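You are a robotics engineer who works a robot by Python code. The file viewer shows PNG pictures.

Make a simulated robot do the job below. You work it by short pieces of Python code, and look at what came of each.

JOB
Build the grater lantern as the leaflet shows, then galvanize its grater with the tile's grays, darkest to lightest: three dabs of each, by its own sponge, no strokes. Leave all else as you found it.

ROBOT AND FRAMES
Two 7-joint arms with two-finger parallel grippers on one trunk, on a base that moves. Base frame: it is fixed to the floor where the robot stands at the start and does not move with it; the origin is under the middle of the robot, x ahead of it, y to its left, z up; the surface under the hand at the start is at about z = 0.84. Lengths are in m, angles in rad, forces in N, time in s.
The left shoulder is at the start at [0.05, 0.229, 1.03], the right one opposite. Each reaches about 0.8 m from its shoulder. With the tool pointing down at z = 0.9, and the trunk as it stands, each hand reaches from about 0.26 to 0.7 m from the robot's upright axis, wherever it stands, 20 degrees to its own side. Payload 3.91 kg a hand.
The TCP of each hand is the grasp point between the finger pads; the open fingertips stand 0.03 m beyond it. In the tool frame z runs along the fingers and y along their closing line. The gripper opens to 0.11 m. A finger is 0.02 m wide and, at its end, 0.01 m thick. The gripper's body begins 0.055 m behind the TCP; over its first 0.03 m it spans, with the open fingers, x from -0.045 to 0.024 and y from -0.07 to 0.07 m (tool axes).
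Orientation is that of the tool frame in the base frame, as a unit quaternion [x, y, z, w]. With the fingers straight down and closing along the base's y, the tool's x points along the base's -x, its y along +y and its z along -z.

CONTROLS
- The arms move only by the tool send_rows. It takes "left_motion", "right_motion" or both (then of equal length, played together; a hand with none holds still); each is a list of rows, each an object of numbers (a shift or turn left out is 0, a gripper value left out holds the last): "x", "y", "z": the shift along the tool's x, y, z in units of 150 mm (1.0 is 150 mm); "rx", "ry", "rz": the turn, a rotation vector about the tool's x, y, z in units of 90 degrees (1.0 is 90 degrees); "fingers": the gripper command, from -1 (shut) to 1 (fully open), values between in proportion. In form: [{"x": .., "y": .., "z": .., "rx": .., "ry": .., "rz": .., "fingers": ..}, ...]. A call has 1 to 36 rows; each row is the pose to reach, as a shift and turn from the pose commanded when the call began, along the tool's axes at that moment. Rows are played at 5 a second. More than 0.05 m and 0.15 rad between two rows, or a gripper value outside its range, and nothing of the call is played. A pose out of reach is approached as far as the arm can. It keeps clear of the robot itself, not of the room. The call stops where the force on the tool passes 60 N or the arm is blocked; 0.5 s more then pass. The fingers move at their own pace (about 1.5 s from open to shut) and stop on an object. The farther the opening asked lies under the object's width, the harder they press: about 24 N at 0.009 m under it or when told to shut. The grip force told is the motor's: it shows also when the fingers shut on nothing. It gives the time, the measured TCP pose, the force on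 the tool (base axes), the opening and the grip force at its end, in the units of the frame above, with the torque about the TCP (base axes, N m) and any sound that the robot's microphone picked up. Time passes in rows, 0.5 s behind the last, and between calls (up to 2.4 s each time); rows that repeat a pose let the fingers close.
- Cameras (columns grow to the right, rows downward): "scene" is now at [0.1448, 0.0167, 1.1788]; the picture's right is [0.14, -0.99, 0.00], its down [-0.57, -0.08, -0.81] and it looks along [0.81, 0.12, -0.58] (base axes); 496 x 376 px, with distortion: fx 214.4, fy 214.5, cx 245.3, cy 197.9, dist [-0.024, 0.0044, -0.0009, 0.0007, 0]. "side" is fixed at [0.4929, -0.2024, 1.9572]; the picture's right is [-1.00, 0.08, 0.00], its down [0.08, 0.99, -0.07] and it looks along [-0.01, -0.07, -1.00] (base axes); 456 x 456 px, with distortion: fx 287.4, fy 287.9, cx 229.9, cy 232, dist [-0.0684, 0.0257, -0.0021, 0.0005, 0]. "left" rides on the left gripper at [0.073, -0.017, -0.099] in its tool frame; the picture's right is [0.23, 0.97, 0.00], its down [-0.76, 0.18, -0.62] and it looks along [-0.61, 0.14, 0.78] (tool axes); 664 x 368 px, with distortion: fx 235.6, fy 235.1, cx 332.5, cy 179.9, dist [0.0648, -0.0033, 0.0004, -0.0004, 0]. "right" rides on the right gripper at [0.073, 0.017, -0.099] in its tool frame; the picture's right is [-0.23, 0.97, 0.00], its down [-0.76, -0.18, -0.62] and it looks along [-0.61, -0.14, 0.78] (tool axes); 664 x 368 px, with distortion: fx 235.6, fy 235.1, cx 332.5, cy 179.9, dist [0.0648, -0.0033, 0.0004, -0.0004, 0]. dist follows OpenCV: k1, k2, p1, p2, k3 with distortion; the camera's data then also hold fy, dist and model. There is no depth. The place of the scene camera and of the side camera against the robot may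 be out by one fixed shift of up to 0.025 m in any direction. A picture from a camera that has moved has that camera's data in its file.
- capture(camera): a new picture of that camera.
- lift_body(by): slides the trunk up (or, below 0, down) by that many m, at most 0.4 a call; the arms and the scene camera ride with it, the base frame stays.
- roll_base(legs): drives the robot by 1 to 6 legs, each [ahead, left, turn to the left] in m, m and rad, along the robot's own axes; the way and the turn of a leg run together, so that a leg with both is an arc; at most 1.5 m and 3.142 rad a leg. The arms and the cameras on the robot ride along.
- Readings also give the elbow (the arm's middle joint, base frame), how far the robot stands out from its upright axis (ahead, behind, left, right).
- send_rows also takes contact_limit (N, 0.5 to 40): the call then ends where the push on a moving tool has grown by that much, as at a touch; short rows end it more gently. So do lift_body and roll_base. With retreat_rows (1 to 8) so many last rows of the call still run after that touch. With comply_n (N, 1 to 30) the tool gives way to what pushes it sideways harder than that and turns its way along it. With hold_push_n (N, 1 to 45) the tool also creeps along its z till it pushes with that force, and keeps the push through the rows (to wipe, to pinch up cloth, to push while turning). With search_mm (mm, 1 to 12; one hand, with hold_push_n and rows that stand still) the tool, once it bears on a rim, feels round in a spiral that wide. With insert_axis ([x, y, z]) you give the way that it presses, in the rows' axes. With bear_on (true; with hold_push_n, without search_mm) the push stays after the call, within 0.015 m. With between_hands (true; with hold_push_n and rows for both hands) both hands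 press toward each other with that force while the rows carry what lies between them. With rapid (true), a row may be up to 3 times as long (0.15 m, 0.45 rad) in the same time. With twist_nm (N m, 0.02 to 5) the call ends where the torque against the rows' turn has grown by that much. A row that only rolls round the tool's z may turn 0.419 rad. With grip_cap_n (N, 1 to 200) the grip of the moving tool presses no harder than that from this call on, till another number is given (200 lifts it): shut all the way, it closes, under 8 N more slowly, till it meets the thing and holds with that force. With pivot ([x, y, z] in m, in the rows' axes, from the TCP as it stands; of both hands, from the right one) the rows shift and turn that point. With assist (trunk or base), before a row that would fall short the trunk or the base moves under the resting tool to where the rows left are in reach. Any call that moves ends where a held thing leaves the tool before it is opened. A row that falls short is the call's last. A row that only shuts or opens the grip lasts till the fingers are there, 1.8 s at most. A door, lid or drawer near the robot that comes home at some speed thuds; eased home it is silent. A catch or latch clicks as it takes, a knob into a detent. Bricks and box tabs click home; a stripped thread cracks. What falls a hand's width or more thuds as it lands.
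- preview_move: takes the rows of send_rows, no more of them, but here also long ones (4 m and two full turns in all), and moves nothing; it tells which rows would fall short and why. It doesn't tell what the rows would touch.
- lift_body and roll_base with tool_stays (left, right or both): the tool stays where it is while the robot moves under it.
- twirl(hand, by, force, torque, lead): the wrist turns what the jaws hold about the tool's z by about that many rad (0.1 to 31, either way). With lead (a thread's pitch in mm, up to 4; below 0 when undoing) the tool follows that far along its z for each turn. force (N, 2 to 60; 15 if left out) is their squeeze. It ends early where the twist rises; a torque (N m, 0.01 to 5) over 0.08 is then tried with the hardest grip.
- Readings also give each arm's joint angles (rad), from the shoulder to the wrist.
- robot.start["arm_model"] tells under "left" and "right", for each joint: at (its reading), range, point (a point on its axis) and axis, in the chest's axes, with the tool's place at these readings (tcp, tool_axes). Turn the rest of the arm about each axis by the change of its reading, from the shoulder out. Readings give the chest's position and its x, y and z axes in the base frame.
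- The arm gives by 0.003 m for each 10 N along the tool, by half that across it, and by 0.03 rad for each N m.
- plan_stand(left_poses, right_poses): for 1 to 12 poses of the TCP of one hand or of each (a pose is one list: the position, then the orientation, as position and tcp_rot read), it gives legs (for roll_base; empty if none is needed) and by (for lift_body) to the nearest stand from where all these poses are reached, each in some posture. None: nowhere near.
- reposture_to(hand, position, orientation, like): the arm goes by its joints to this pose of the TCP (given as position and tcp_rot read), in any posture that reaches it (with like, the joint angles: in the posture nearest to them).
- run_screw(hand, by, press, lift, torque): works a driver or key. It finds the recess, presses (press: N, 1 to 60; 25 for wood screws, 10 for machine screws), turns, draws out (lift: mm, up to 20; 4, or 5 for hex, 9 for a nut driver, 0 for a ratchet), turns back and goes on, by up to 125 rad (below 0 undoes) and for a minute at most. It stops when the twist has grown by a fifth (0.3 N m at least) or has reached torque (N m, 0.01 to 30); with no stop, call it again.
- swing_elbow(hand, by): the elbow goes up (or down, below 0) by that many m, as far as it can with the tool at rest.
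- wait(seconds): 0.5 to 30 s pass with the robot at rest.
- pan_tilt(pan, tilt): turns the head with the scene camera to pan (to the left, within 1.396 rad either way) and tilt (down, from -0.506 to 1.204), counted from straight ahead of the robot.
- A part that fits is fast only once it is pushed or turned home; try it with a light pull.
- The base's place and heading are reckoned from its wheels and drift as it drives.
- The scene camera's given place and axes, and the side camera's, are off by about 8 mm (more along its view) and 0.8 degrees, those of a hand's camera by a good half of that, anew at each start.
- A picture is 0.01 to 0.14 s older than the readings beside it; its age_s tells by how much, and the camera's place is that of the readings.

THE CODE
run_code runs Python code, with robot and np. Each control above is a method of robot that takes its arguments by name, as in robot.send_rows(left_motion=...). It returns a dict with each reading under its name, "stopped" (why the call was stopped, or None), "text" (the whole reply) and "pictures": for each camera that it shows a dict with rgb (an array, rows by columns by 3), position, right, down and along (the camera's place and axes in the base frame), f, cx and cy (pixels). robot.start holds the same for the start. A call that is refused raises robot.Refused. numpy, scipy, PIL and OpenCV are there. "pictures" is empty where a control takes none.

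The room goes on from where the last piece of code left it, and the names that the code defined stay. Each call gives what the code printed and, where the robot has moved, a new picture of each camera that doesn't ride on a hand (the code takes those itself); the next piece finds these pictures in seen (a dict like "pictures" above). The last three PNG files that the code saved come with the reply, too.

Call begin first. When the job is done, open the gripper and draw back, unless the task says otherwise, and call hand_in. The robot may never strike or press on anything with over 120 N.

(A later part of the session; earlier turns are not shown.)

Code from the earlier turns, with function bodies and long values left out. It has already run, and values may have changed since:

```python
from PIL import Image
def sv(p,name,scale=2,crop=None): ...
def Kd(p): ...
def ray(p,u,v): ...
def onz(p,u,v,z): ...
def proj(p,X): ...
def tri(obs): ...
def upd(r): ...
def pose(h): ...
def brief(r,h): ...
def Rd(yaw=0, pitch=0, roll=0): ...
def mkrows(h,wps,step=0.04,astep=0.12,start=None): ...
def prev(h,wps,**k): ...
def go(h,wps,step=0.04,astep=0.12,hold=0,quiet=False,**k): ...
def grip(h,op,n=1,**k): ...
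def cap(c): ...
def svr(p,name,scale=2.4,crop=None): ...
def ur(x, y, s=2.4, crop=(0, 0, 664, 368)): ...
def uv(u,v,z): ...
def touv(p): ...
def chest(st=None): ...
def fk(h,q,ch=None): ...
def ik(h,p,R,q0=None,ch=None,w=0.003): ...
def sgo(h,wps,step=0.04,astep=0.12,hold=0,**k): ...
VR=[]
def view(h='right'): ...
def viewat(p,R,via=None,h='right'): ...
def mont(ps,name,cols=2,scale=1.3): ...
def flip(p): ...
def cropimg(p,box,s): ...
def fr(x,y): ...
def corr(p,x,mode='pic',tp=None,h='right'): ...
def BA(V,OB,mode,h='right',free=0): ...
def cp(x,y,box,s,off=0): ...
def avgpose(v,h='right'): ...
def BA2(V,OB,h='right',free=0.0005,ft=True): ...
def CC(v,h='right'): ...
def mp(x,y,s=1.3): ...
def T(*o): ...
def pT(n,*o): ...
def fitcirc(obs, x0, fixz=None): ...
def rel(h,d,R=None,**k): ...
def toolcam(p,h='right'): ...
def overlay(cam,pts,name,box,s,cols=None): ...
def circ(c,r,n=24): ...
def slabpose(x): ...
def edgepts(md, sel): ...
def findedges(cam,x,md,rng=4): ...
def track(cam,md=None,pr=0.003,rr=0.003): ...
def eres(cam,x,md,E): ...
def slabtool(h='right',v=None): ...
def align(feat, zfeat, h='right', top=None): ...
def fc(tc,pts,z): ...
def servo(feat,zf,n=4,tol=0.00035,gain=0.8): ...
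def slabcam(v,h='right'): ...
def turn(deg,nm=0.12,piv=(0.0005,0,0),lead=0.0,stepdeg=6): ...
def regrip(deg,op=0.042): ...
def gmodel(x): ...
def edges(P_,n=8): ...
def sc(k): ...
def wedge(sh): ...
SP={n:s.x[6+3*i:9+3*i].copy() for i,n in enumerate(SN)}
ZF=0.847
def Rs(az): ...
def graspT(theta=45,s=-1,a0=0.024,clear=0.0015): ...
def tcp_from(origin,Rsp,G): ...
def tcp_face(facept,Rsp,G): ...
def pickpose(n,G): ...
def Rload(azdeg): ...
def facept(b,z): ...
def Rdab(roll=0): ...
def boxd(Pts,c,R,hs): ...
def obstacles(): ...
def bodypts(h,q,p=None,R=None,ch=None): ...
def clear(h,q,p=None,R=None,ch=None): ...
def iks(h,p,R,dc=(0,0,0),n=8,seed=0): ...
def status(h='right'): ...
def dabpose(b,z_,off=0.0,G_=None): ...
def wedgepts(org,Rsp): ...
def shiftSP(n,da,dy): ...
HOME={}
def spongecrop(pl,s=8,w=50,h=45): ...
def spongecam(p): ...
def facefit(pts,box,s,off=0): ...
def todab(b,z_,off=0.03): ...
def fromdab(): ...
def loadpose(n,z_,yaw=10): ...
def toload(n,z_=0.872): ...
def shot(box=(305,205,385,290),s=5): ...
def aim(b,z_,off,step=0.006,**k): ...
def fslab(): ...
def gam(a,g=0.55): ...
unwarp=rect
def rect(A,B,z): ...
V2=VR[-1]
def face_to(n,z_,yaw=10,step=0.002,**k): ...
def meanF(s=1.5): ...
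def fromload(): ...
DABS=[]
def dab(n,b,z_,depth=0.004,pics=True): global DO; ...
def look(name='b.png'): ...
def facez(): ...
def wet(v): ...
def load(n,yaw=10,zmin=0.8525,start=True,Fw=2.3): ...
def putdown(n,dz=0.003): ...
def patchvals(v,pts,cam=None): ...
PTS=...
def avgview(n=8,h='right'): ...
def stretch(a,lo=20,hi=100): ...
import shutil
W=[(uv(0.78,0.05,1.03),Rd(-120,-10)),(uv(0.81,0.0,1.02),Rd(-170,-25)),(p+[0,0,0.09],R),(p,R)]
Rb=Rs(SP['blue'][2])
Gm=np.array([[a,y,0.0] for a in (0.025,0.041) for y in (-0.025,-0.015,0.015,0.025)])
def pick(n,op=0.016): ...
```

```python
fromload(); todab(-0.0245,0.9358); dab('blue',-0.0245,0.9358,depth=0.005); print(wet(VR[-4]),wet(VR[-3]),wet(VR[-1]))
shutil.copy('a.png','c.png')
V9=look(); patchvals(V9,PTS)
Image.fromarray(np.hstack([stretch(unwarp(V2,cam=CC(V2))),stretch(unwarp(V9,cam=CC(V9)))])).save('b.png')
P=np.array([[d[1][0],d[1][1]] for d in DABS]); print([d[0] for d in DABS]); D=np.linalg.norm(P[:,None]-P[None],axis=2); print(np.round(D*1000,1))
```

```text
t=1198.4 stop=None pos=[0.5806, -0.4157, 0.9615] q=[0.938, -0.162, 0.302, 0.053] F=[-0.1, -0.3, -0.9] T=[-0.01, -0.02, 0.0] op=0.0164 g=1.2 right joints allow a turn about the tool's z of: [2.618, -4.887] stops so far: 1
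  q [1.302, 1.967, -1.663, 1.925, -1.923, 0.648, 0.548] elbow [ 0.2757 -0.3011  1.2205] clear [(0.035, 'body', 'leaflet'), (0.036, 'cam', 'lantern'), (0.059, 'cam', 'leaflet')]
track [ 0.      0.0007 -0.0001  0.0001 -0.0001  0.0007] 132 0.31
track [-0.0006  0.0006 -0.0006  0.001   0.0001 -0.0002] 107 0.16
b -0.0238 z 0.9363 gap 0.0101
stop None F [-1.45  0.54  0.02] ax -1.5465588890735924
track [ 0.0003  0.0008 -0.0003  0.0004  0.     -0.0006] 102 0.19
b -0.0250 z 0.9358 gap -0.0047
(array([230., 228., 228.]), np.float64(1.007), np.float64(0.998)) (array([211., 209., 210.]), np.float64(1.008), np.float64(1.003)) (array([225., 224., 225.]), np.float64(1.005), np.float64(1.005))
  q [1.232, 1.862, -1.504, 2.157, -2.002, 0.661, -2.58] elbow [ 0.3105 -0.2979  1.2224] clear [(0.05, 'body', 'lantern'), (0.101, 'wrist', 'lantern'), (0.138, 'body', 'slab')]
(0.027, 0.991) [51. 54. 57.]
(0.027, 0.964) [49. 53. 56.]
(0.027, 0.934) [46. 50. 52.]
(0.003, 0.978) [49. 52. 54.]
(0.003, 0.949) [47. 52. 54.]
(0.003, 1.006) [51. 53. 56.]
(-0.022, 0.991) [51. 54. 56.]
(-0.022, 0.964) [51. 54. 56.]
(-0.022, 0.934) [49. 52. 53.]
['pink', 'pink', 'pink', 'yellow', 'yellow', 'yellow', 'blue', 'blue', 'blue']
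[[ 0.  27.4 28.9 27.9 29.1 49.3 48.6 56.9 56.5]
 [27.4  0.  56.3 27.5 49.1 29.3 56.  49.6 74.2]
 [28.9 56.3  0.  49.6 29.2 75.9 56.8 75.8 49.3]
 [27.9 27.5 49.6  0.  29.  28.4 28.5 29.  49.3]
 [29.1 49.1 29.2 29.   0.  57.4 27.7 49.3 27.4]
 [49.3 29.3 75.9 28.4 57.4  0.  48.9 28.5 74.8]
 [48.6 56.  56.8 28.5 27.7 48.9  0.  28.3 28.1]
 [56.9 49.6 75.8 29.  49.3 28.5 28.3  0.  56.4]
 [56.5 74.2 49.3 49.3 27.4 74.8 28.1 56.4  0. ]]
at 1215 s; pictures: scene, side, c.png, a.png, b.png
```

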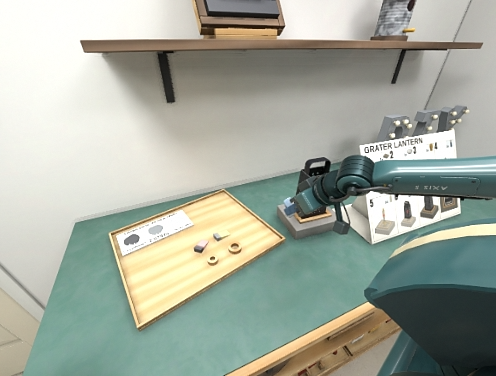

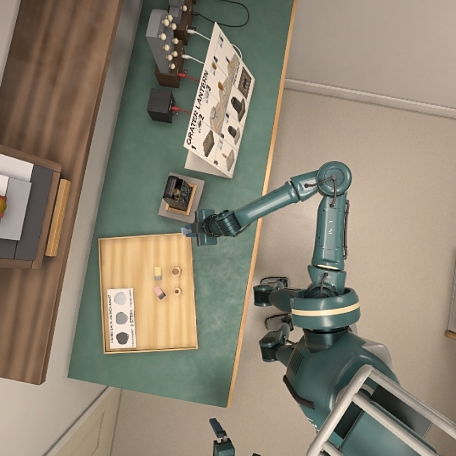

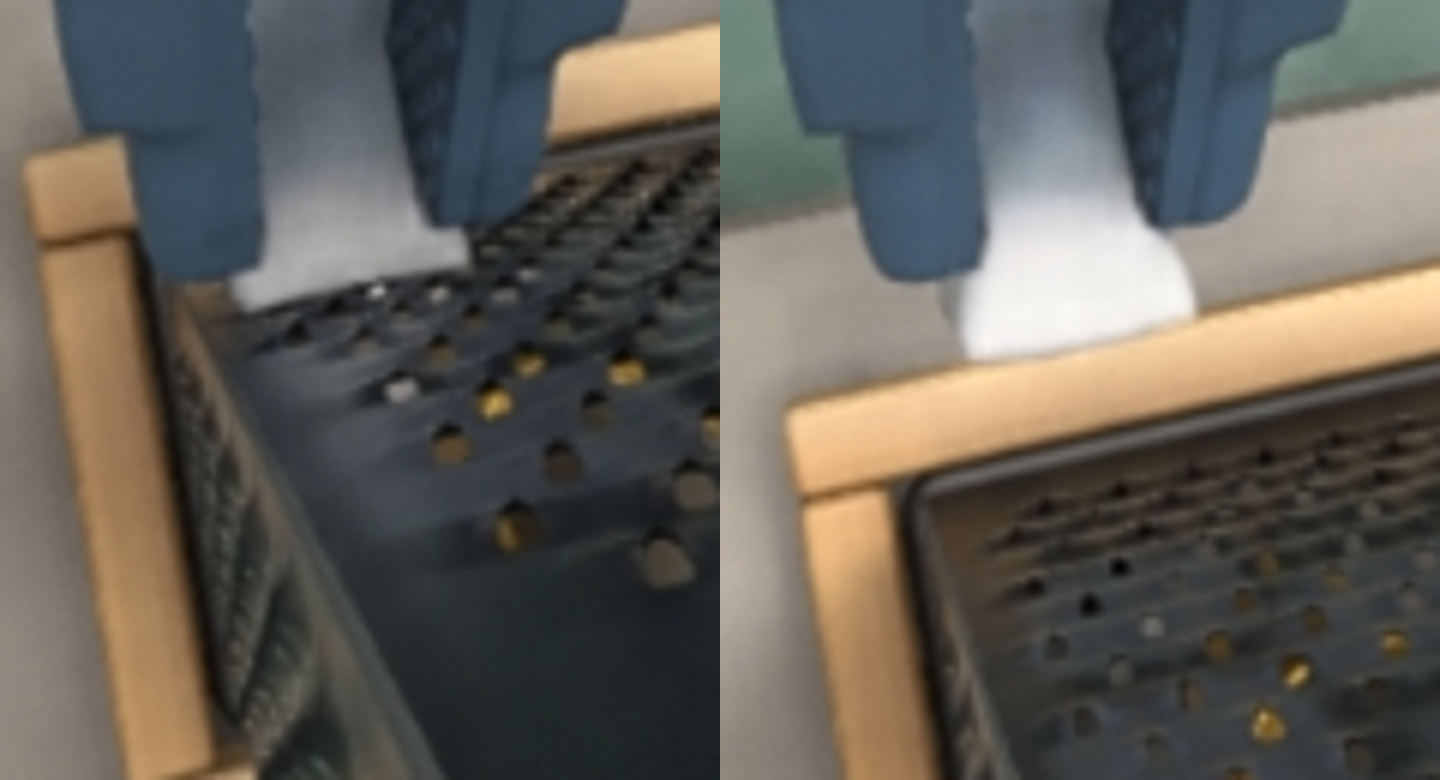

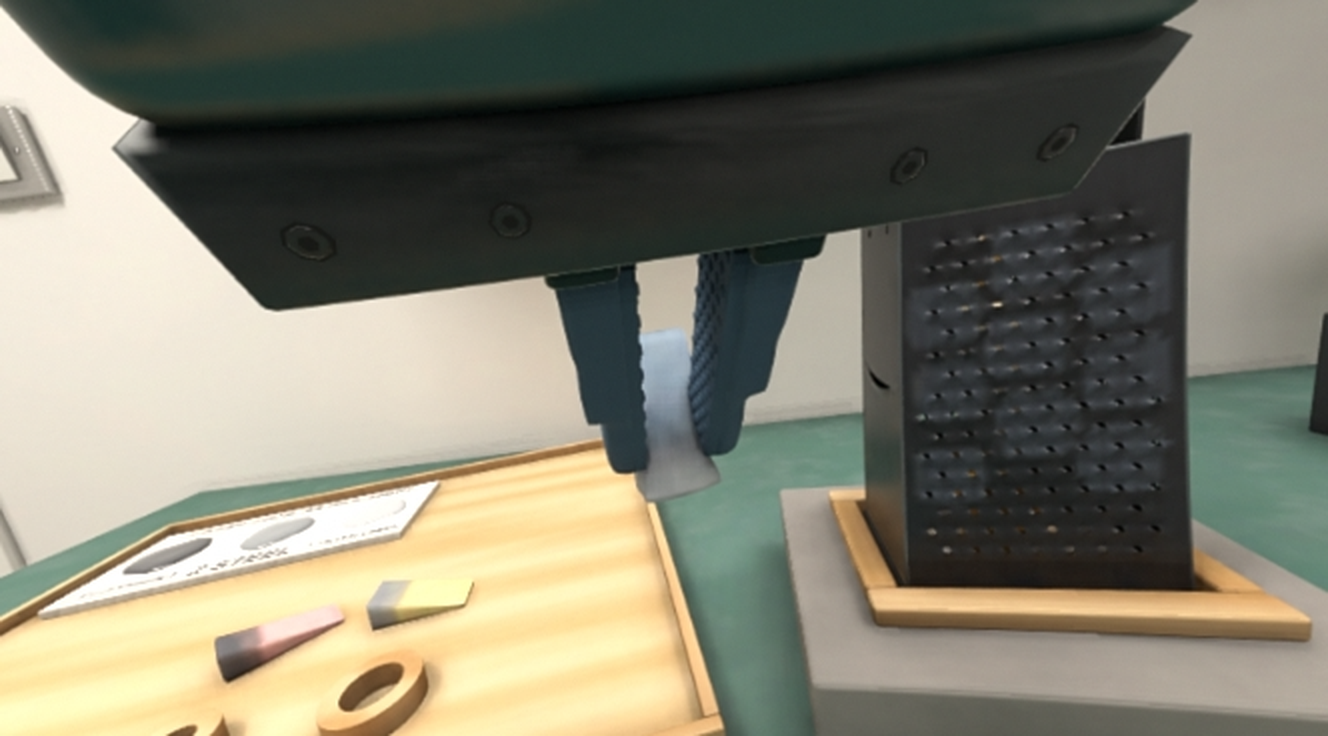

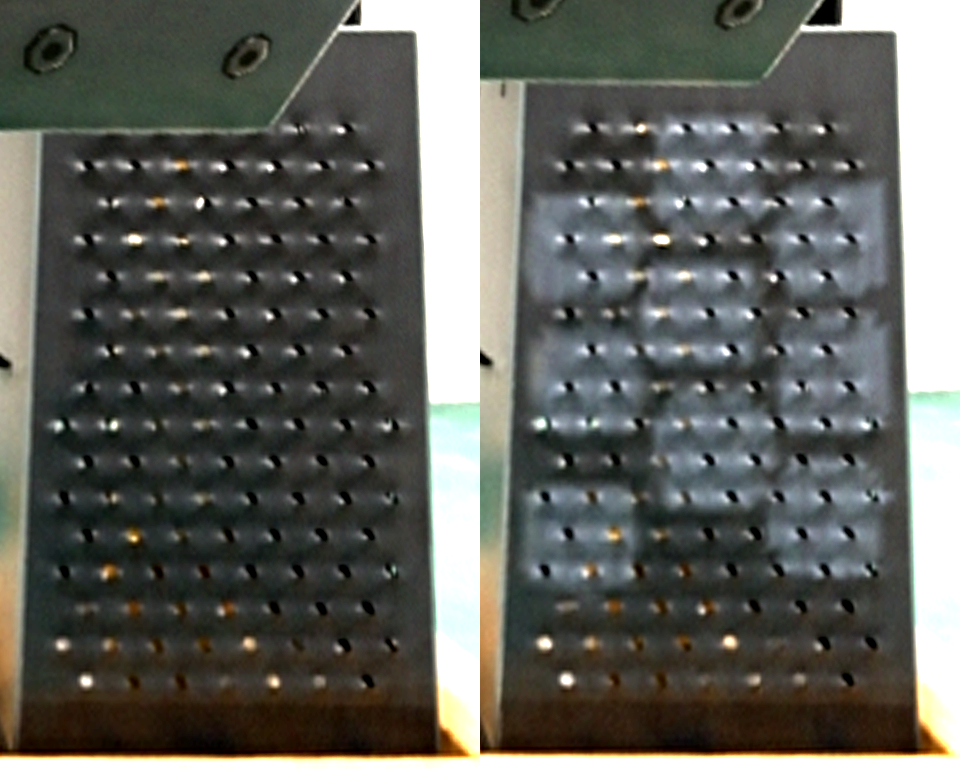

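```python
p,R=HOME['blue'][0]
sgo('right',[(uv(0.68,-0.03,1.02),Rd(-15,25)),(uv(0.75,0.05,1.03),Rd(-70,0))],step=0.025,quiet=True); status()
sgo('right',[W[0],W[1]],step=0.025,astep=0.1,quiet=True); status()
sgo('right',[(p+[0,0,0.09],R)],step=0.015,astep=0.08,contact_limit=6); status()
sgo('right',[(p+[0,0,0.04],R)],step=0.012,contact_limit=4); status()
sgo('right',[(p+[0,0,0.018],R)],step=0.008,contact_limit=3); status()
pp=view(); mont([pp,HOME['blue'][1]],'a.png',cols=1,scale=1.6)
c=CC(VR[-1]); ob=np.r_[SP['blue'][:2],ZF]
overlay(c,[ob+Rb.apply([[0.0467,-0.0266,0.015],[0.0819,-0.0147,0.015],[0.1264,-0.0021,0.015]]),ob+Rb.apply(Gm)],'b.png',(250,170,400,368),5)
```

```text
q [1.466, 0.934, -1.321, 1.536, -1.637, 1.74, -1.297] elbow [ 0.5486 -0.1623  1.1711] clear [(0.12, 'fore', 'shelf'), (0.125, 'wrist', 'shelf'), (0.149, 'fore', 'lantern')]
  q [1.288, 1.152, -1.189, 1.623, -1.813, 1.278, 0.321] elbow [ 0.4978 -0.2141  1.1574] clear [(0.117, 'body', 'lantern'), (0.12, 'fore', 'lantern'), (0.147, 'wrist', 'lantern')]
t=1226.9 stop=None pos=[0.8372, -0.2515, 0.9676] q=[0.933, -0.156, 0.319, 0.057] F=[0.1, 0.5, 0.3] T=[0.01, 0.02, -0.03] op=0.0161 g=1.0 right joints allow a turn about the tool's z of: [2.618, -4.014] stops so far: 1
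  q [1.175, 1.079, -1.248, 1.489, -2.258, 1.072, 0.899] elbow [ 0.5074 -0.2016  1.1338] clear [(0.089, 'fore', 'lantern'), (0.101, 'body', 'lantern'), (0.121, 'body', 'slab')]
t=1229.2 stop=None pos=[0.8352, -0.2507, 0.9171] q=[0.932, -0.158, 0.323, 0.054] F=[-0.4, -0.3, -0.2] T=[-0.02, 0.06, -0.02] op=0.0161 g=1.0 right joints allow a turn about the tool's z of: [2.618, -4.189] stops so far: 1
  q [1.084, 1.047, -1.267, 1.438, -2.321, 0.963, 0.951] elbow [ 0.509  -0.1954  1.1192] clear [(0.075, 'body', 'table'), (0.081, 'body', 'slab'), (0.081, 'fore', 'lantern')]
t=1230.5 stop=None pos=[0.8394, -0.2509, 0.8964] q=[0.934, -0.154, 0.319, 0.048] F=[0.3, 1.0, 0.4] T=[0.0, -0.02, -0.03] op=0.0161 g=1.3 right joints allow a turn about the tool's z of: [2.618, -4.363] stops so far: 1
  q [1.054, 1.021, -1.274, 1.388, -2.328, 0.916, 0.942] elbow [ 0.5125 -0.1896  1.1096] clear [(0.055, 'body', 'table'), (0.069, 'body', 'slab'), (0.08, 'fore', 'lantern')]
at 1231 s; pictures: scene, side, a.png, b.png
```

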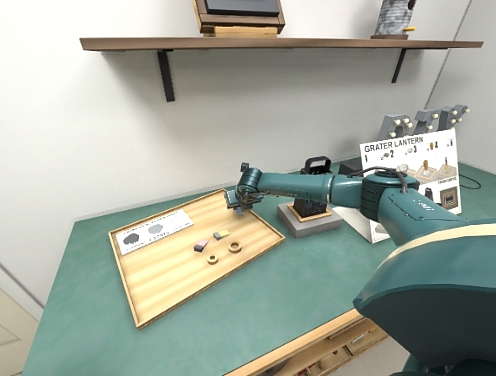

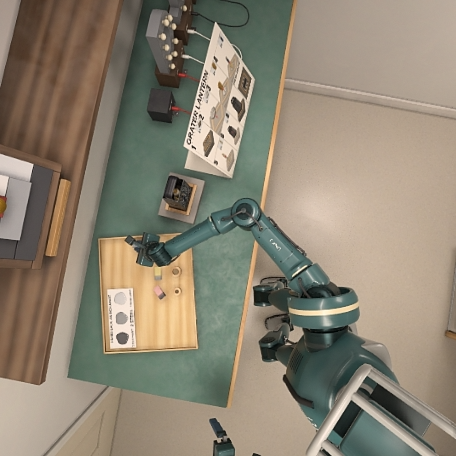

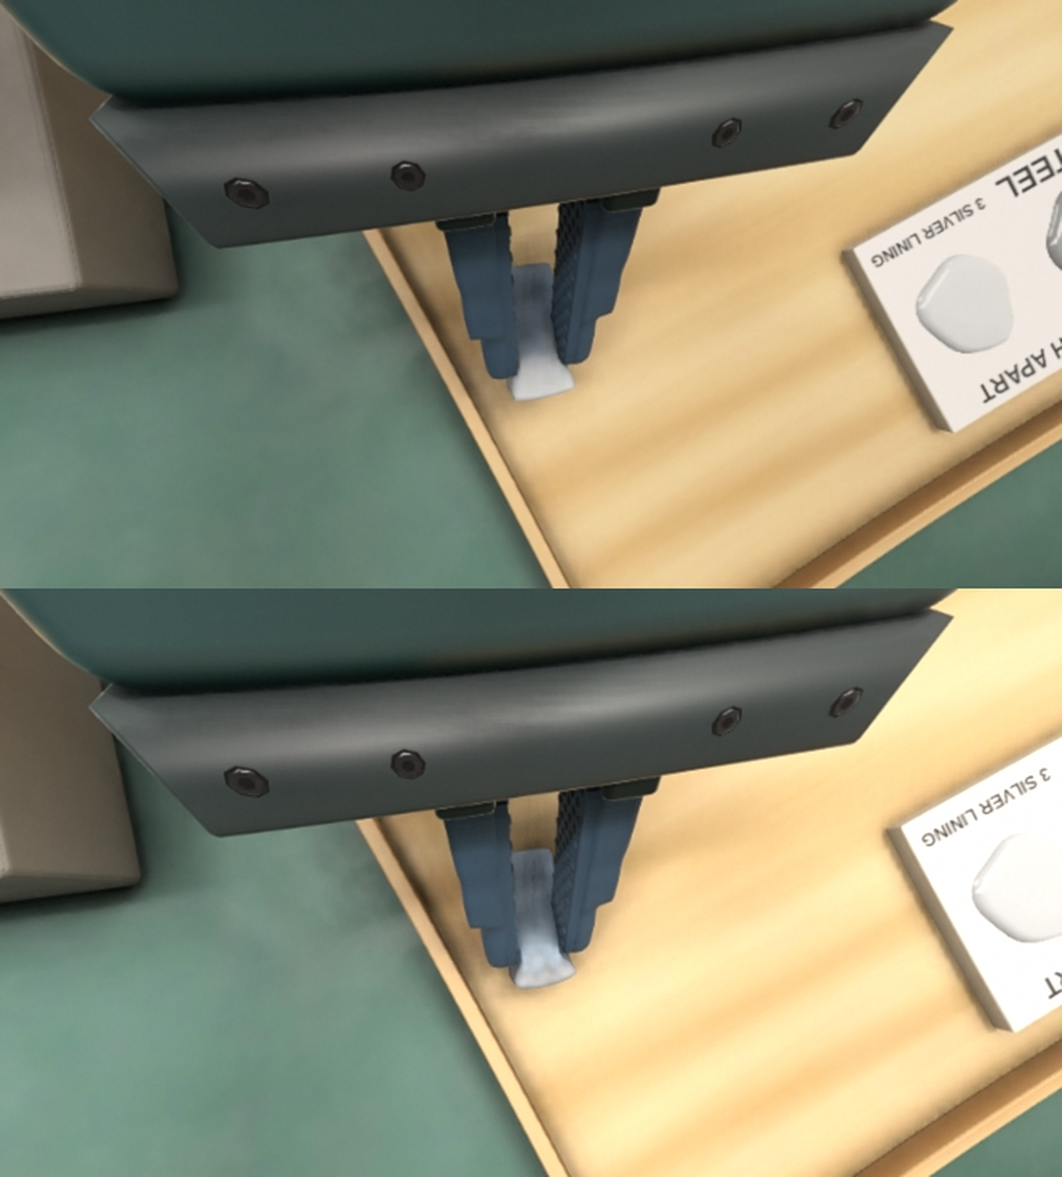

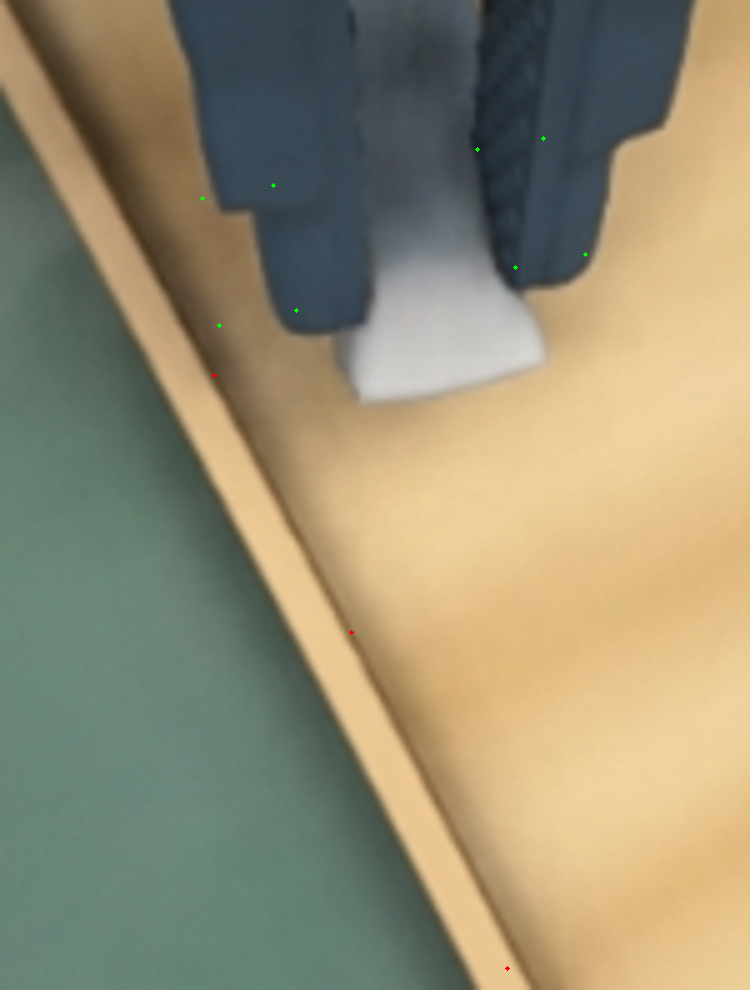

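```python
p,R=HOME['blue'][0]; p=p+Rb.apply([0,0.002,0])
sgo('right',[(p+[0,0,0.008],R),(p+[0,0,0.0025],R)],step=0.002,contact_limit=2.5,hold=2); print('off',pose('right')[0]-p)
A=cropimg(view(),(280,140,390,270),5)
r=upd(robot.send_rows(right_motion=[dict(fingers=o/0.055-1) for o in [0.020,0.023,0.026,0.029,0.032,0.032]])); brief(r,'right')
B=cropimg(view(),(280,140,390,270),5)
rel('right',[0,0,0.04],step=0.004)
C=cropimg(view(),(280,140,390,270),5)
Image.fromarray(np.hstack([A,B,C])).save('a.png')
c=CC(VR[-1]); overlay(c,[wedgepts(np.r_[SP['blue'][:2],ZF],Rs(SP['blue'][2]))],'b.png',(280,150,400,290),6)
```

```text
t=1233.5 stop=None pos=[0.8377, -0.2498, 0.8803] q=[0.932, -0.159, 0.322, 0.053] F=[0.1, 0.3, -0.3] T=[0.0, 0.0, 0.01] op=0.0162 g=0.5 right joints allow a turn about the tool's z of: [2.618, -4.363] stops so far: 1
off [-0.0005 -0.0007  0.0021]
t=1235.3 stop=None pos=[0.8378, -0.2497, 0.8805] q=[0.932, -0.159, 0.322, 0.053] F=[-0.6, 0.5, 0.0] T=[0.01, 0.01, -0.03] op=0.0315 g=0.1 right joints allow a turn about the tool's z of: [2.618, -4.363] stops so far: 1
t=1238.3 stop=None pos=[0.838, -0.2487, 0.9206] q=[0.932, -0.159, 0.323, 0.052] F=[0.0, -0.2, 0.3] T=[0.04, 0.03, 0.01] op=0.0315 g=0.1 right joints allow a turn about the tool's z of: [2.618, -4.189] stops so far: 1
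at 1239 s; pictures: scene, side, a.png, b.png
```

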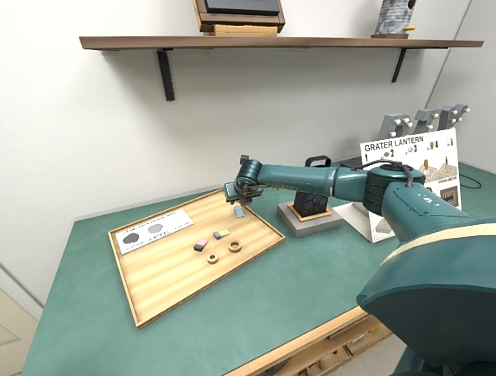

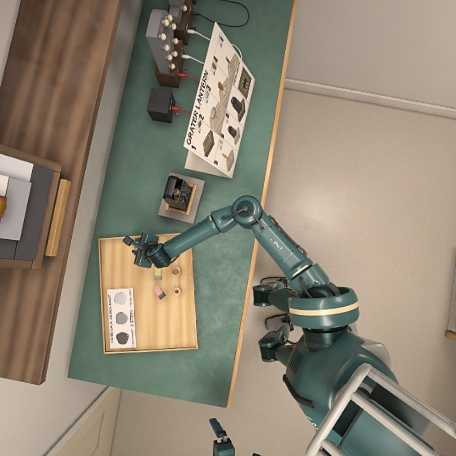

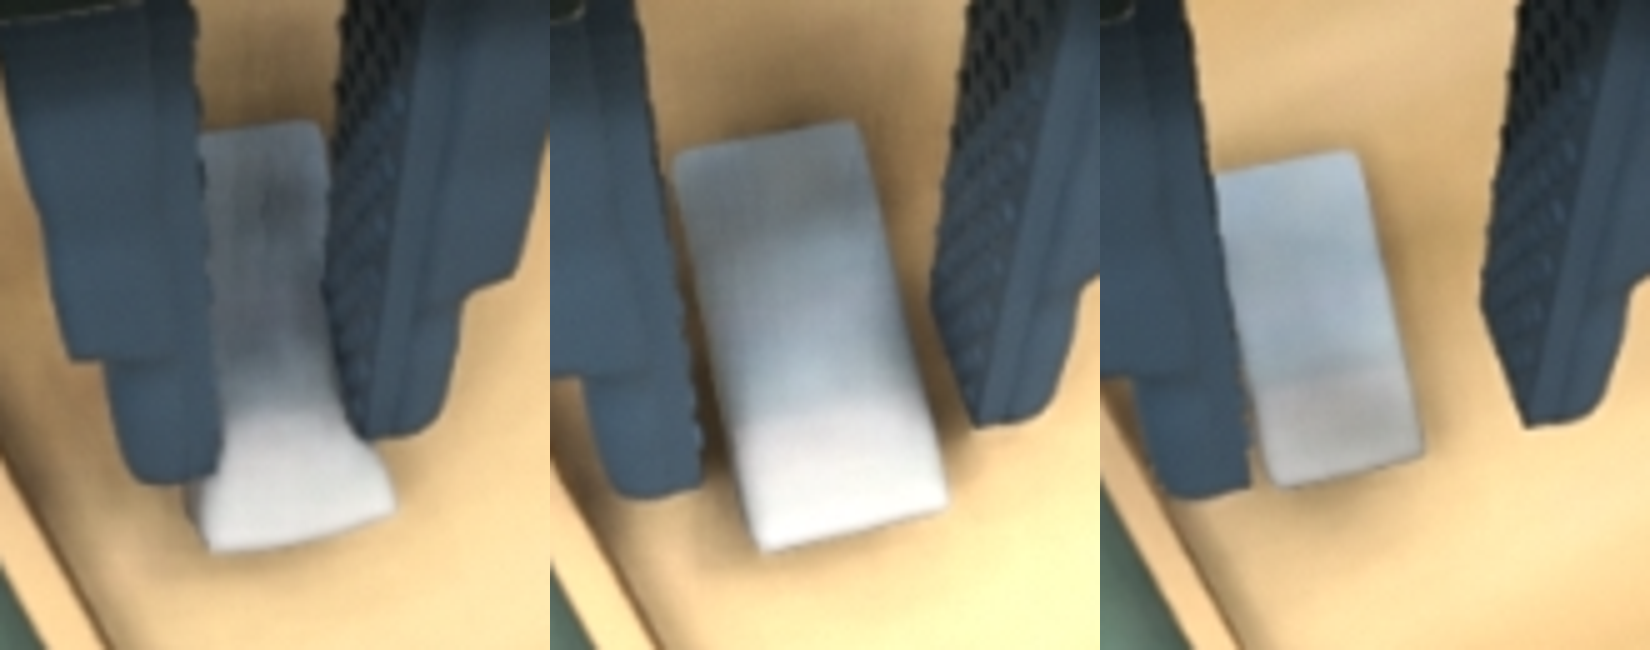

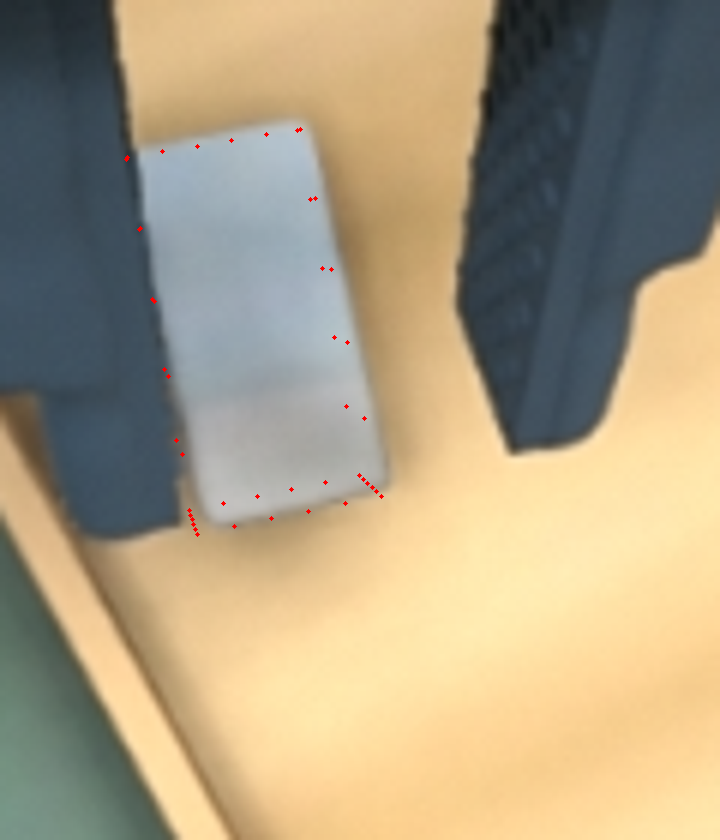

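```python
p,R=HOME['blue'][0]
sgo('right',[(p+[0,0,0.10],R),W[1],W[0]],step=0.025,astep=0.1,quiet=True)
grip('right',0.11,n=2,grip_cap_n=200)
sgo('right',[(uv(0.66,-0.02,1.05),Rd(-60,15)),(uv(0.58,-0.20,1.08),Rd(-45,28))],step=0.025); status()
pp=view(); svr(pp,'a.png',2.2)
cs=cap('scene')
sd=cap('side'); s0=robot.start['pictures']['side']
Image.fromarray(np.hstack([cropimg(s0,(60,0,300,380),3),cropimg(sd,(60,0,300,380),3)])).save('b.png')
```

```text
t=1244.6 stop=None pos=[0.7697, -0.1409, 1.0311] q=[0.864, 0.497, 0.073, -0.042] F=[0.4, -0.9, 0.3] T=[0.01, 0.01, -0.02] op=0.1099 g=0.1 right joints allow a turn about the tool's z of: [3.491, -2.443] stops so far: 1
t=1248.7 stop=None pos=[0.5144, -0.3335, 1.0777] q=[0.37, 0.897, -0.091, 0.224] F=[-0.6, -0.2, -0.6] T=[-0.02, 0.02, 0.03] op=0.1099 g=0.0 right joints allow a turn about the tool's z of: [5.061, -0.873] stops so far: 1
  q [1.548, 2.072, -1.37, 2.342, -1.868, 1.466, -2.046] elbow [ 0.241  -0.2967  1.2079] clear [(0.149, 'body', 'lantern'), (0.19, 'body', 'leaflet'), (0.194, 'body', 'leafback')]
at 1249 s; pictures: scene, side, a.png, b.png
```

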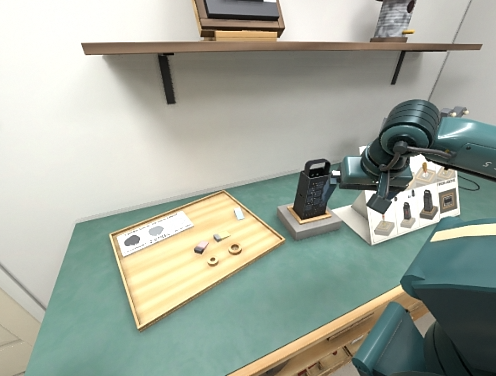

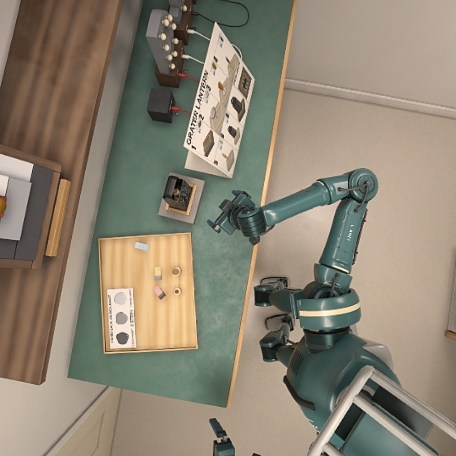

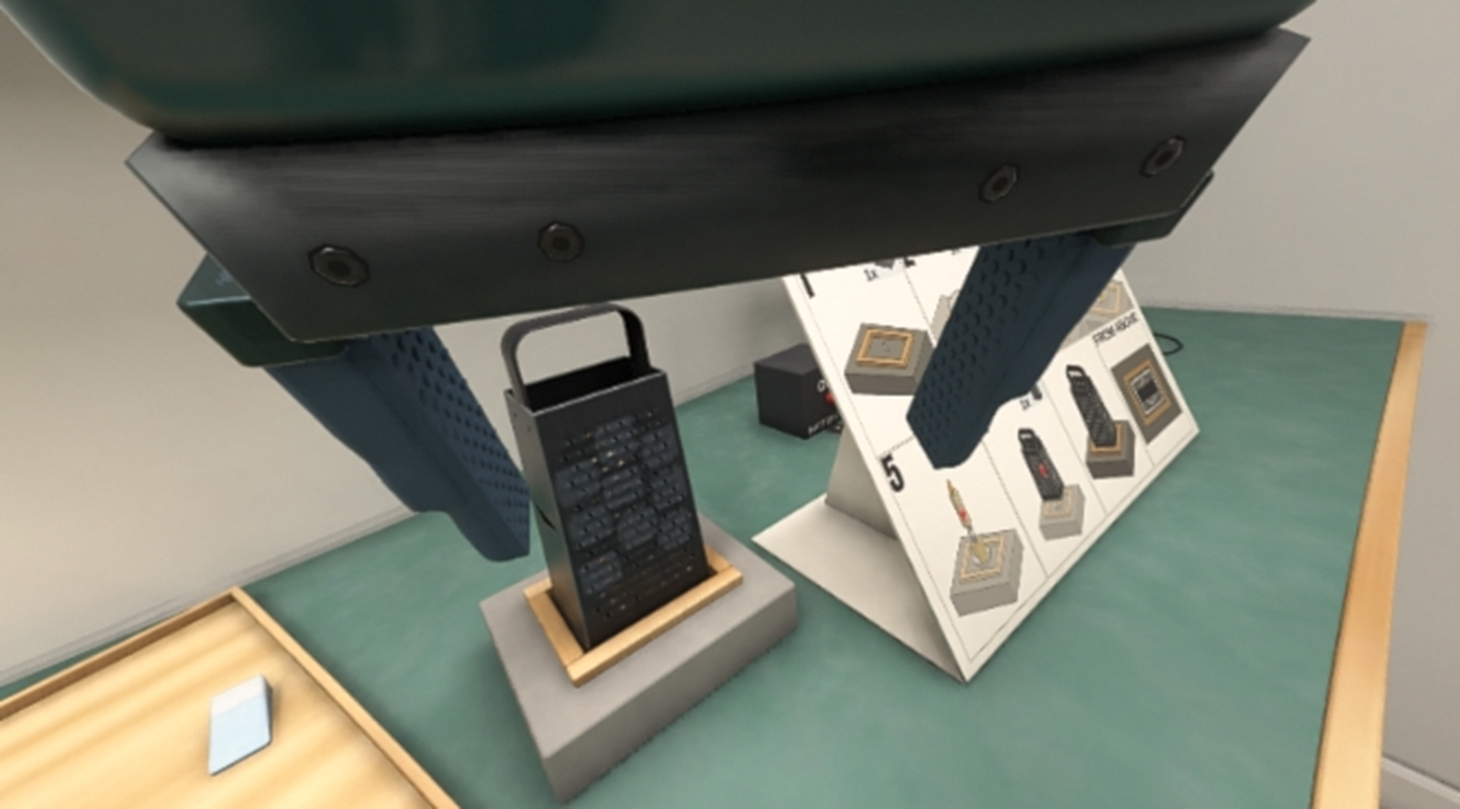

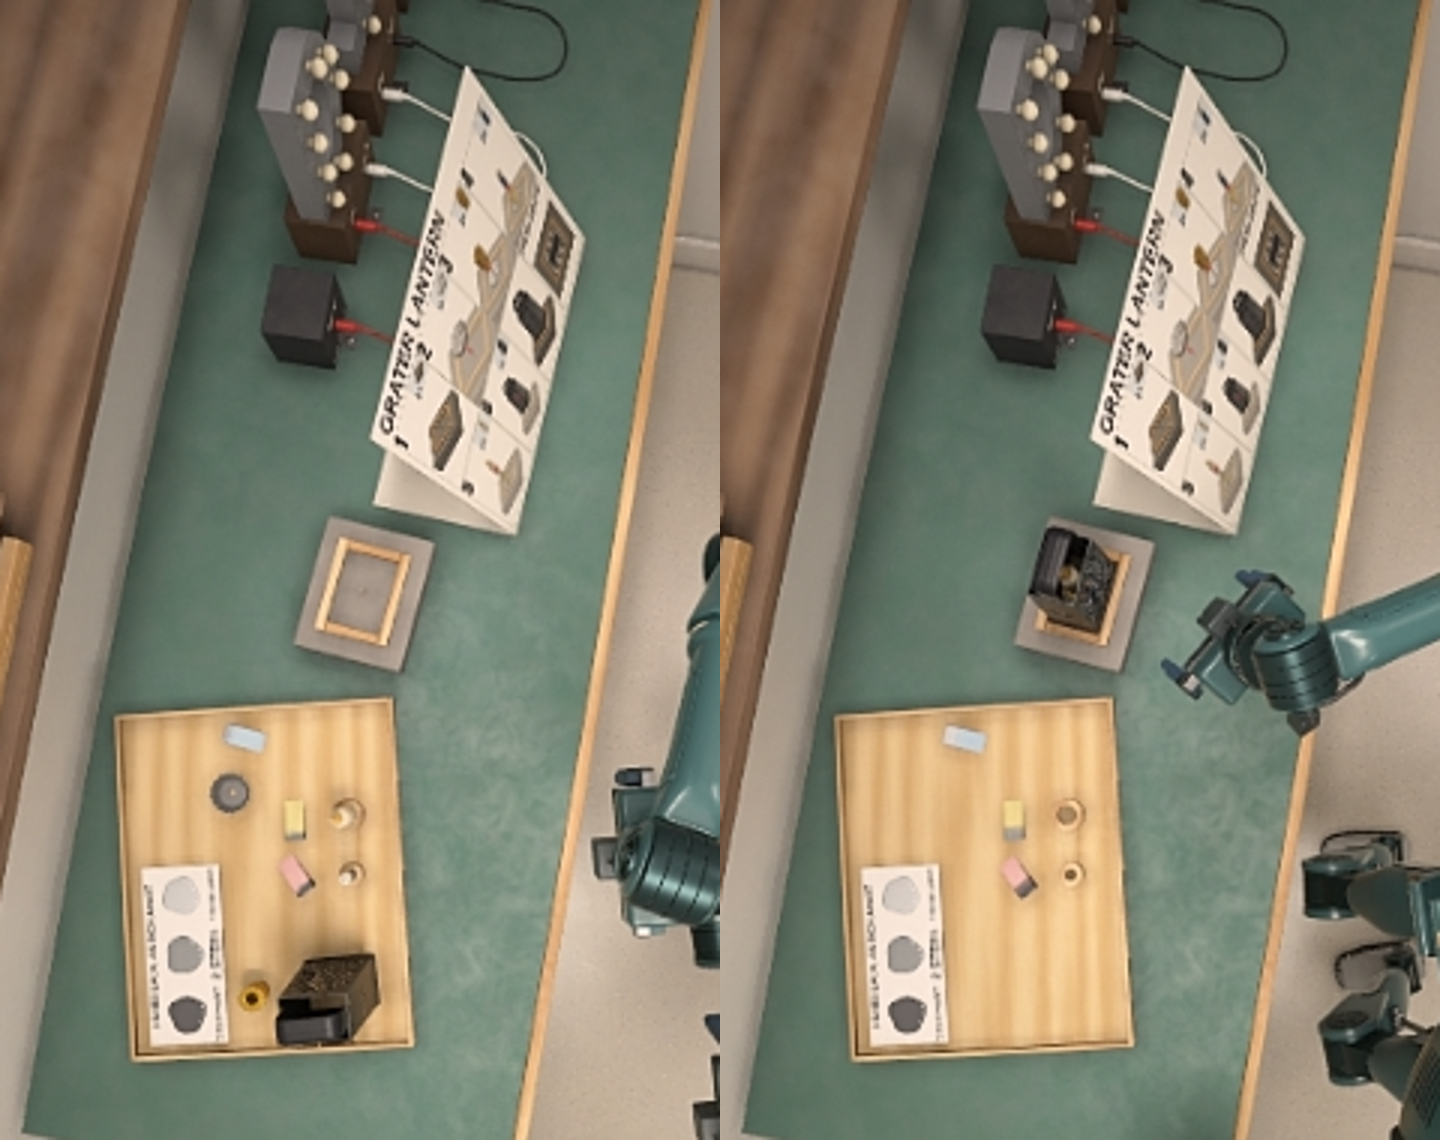

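```python
sgo('right',[(uv(0.50,-0.13,1.12),Rd(-35,20))],step=0.025); status()
r=upd(robot.wait(seconds=2.0)); print(r['left_opening'],r['right_opening'],r['left_mean force'],r['right_mean force'])
cs=cap('scene'); Image.fromarray(cropimg(cs,(90,120,400,340),4)).save('a.png')
```

```text
Traceback (most recent call last):
  File "code170", line 1, in <module>
    sgo('right',[(uv(0.50,-0.13,1.12),Rd(-35,20))],step=0.025); status()
    ~~~^^^^^^^^^^^^^^^^^^^^^^^^^^^^^^^^^^^^^^^^^^^^^^^^^^^^^^^
  File "code18", line 6, in sgo
    raise RuntimeError(r['text'])
RuntimeError: right hand would fall short: row 5 (row 5: joint 4 at its end (1 is at the shoulder); short by 0.023 m and 0.035 rad; the last pose is in reach with the trunk moved by -0.05 m; with assist the robot looks for a place from which the rows are in reach)
at 1249 s; pictures: scene, side
```

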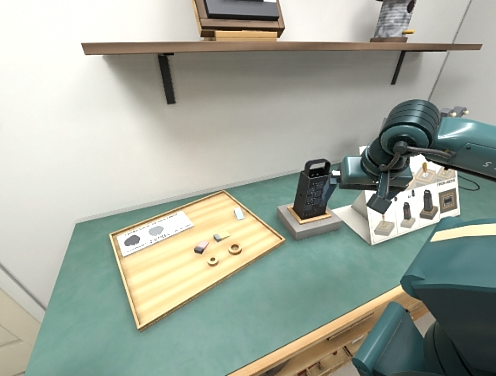

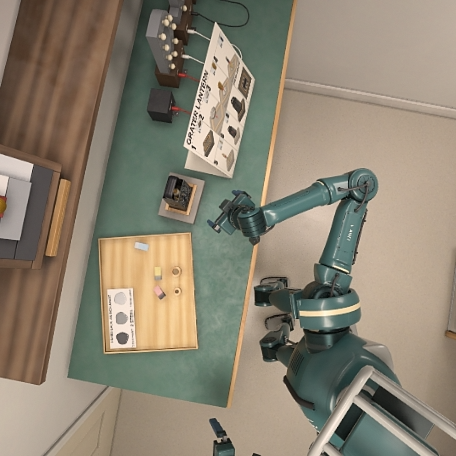

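```python
sgo('right',[(uv(0.49,-0.17,1.08),Rd(-45,0))],step=0.025); status()
r=upd(robot.wait(seconds=2.0)); print(r['left_opening'],r['right_opening'],r['left_mean force'],r['right_mean force'])
cs=cap('scene'); Image.fromarray(cropimg(cs,(90,120,400,340),4)).save('a.png')
```

```text
t=1250.7 stop=None pos=[0.4368, -0.2834, 1.0813] q=[0.381, 0.925, 0.001, 0.0] F=[0.2, 0.1, 0.6] T=[0.0, 0.05, -0.01] op=0.1099 g=0.1 right joints allow a turn about the tool's z of: [5.236, -0.873] stops so far: 1
  q [1.534, 2.128, -1.272, 2.321, -1.372, 1.749, -2.105] elbow [ 0.223  -0.2941  1.2118] clear [(0.2, 'body', 'lantern'), (0.234, 'wrist', 'lantern'), (0.236, 'body', 'leaflet')]
0.1099 0.1099 [0.28, -0.02, 0.02] [0.04, 0.0, 0.03]
at 1253 s; pictures: scene, side, a.png
```

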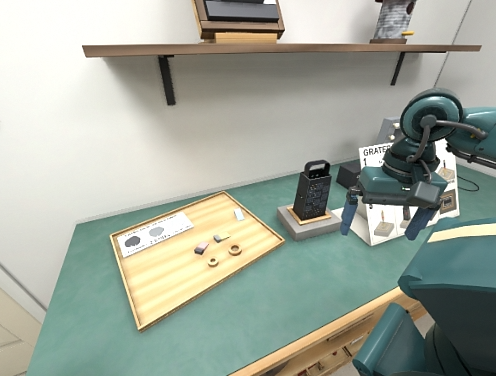

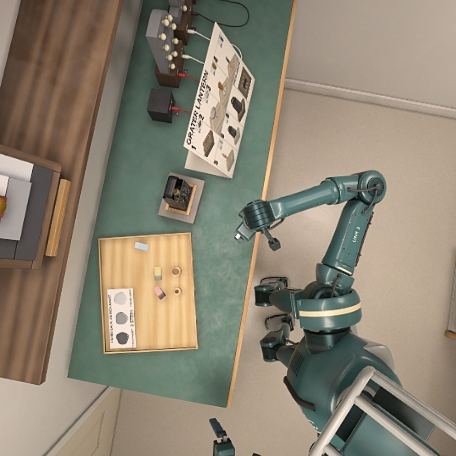

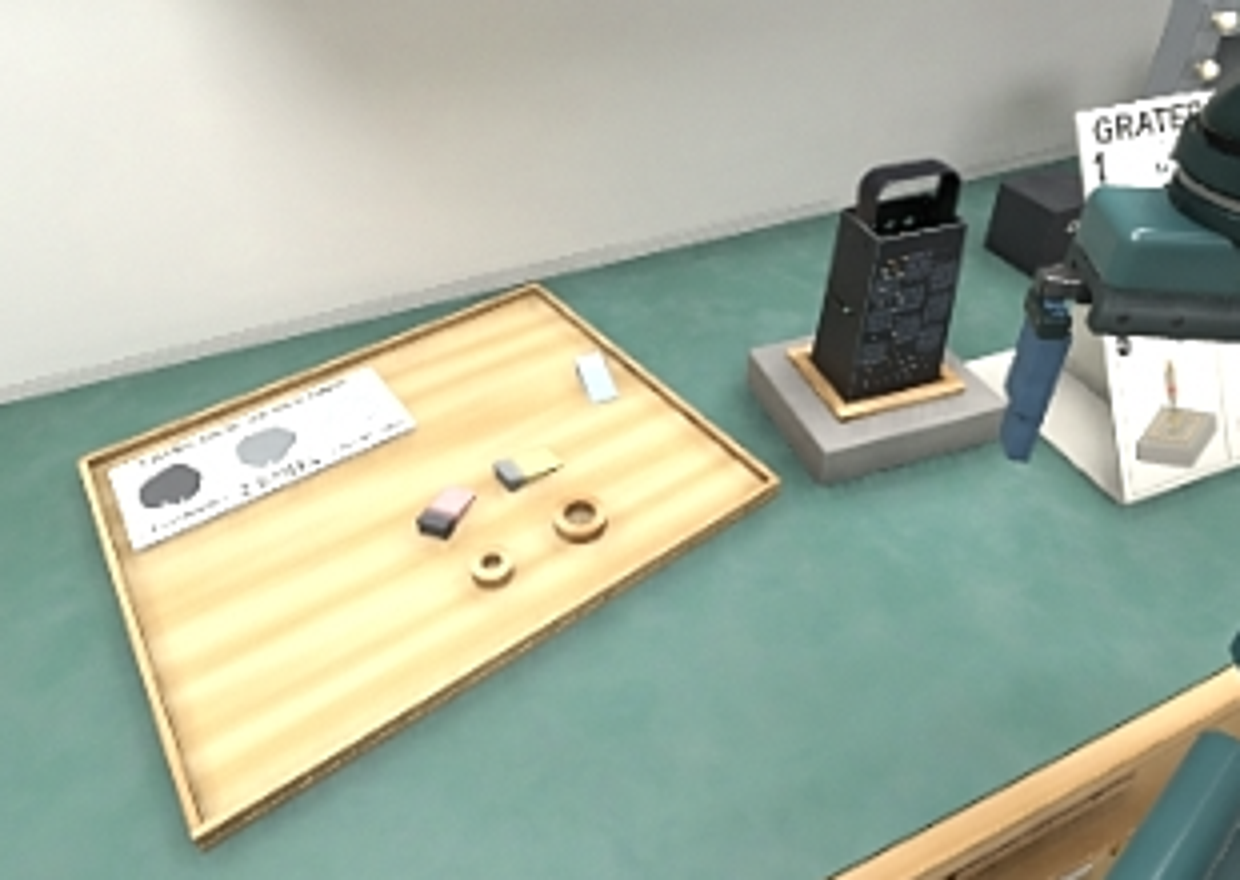

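Request:
hand_in()

```text
Handed in.
```

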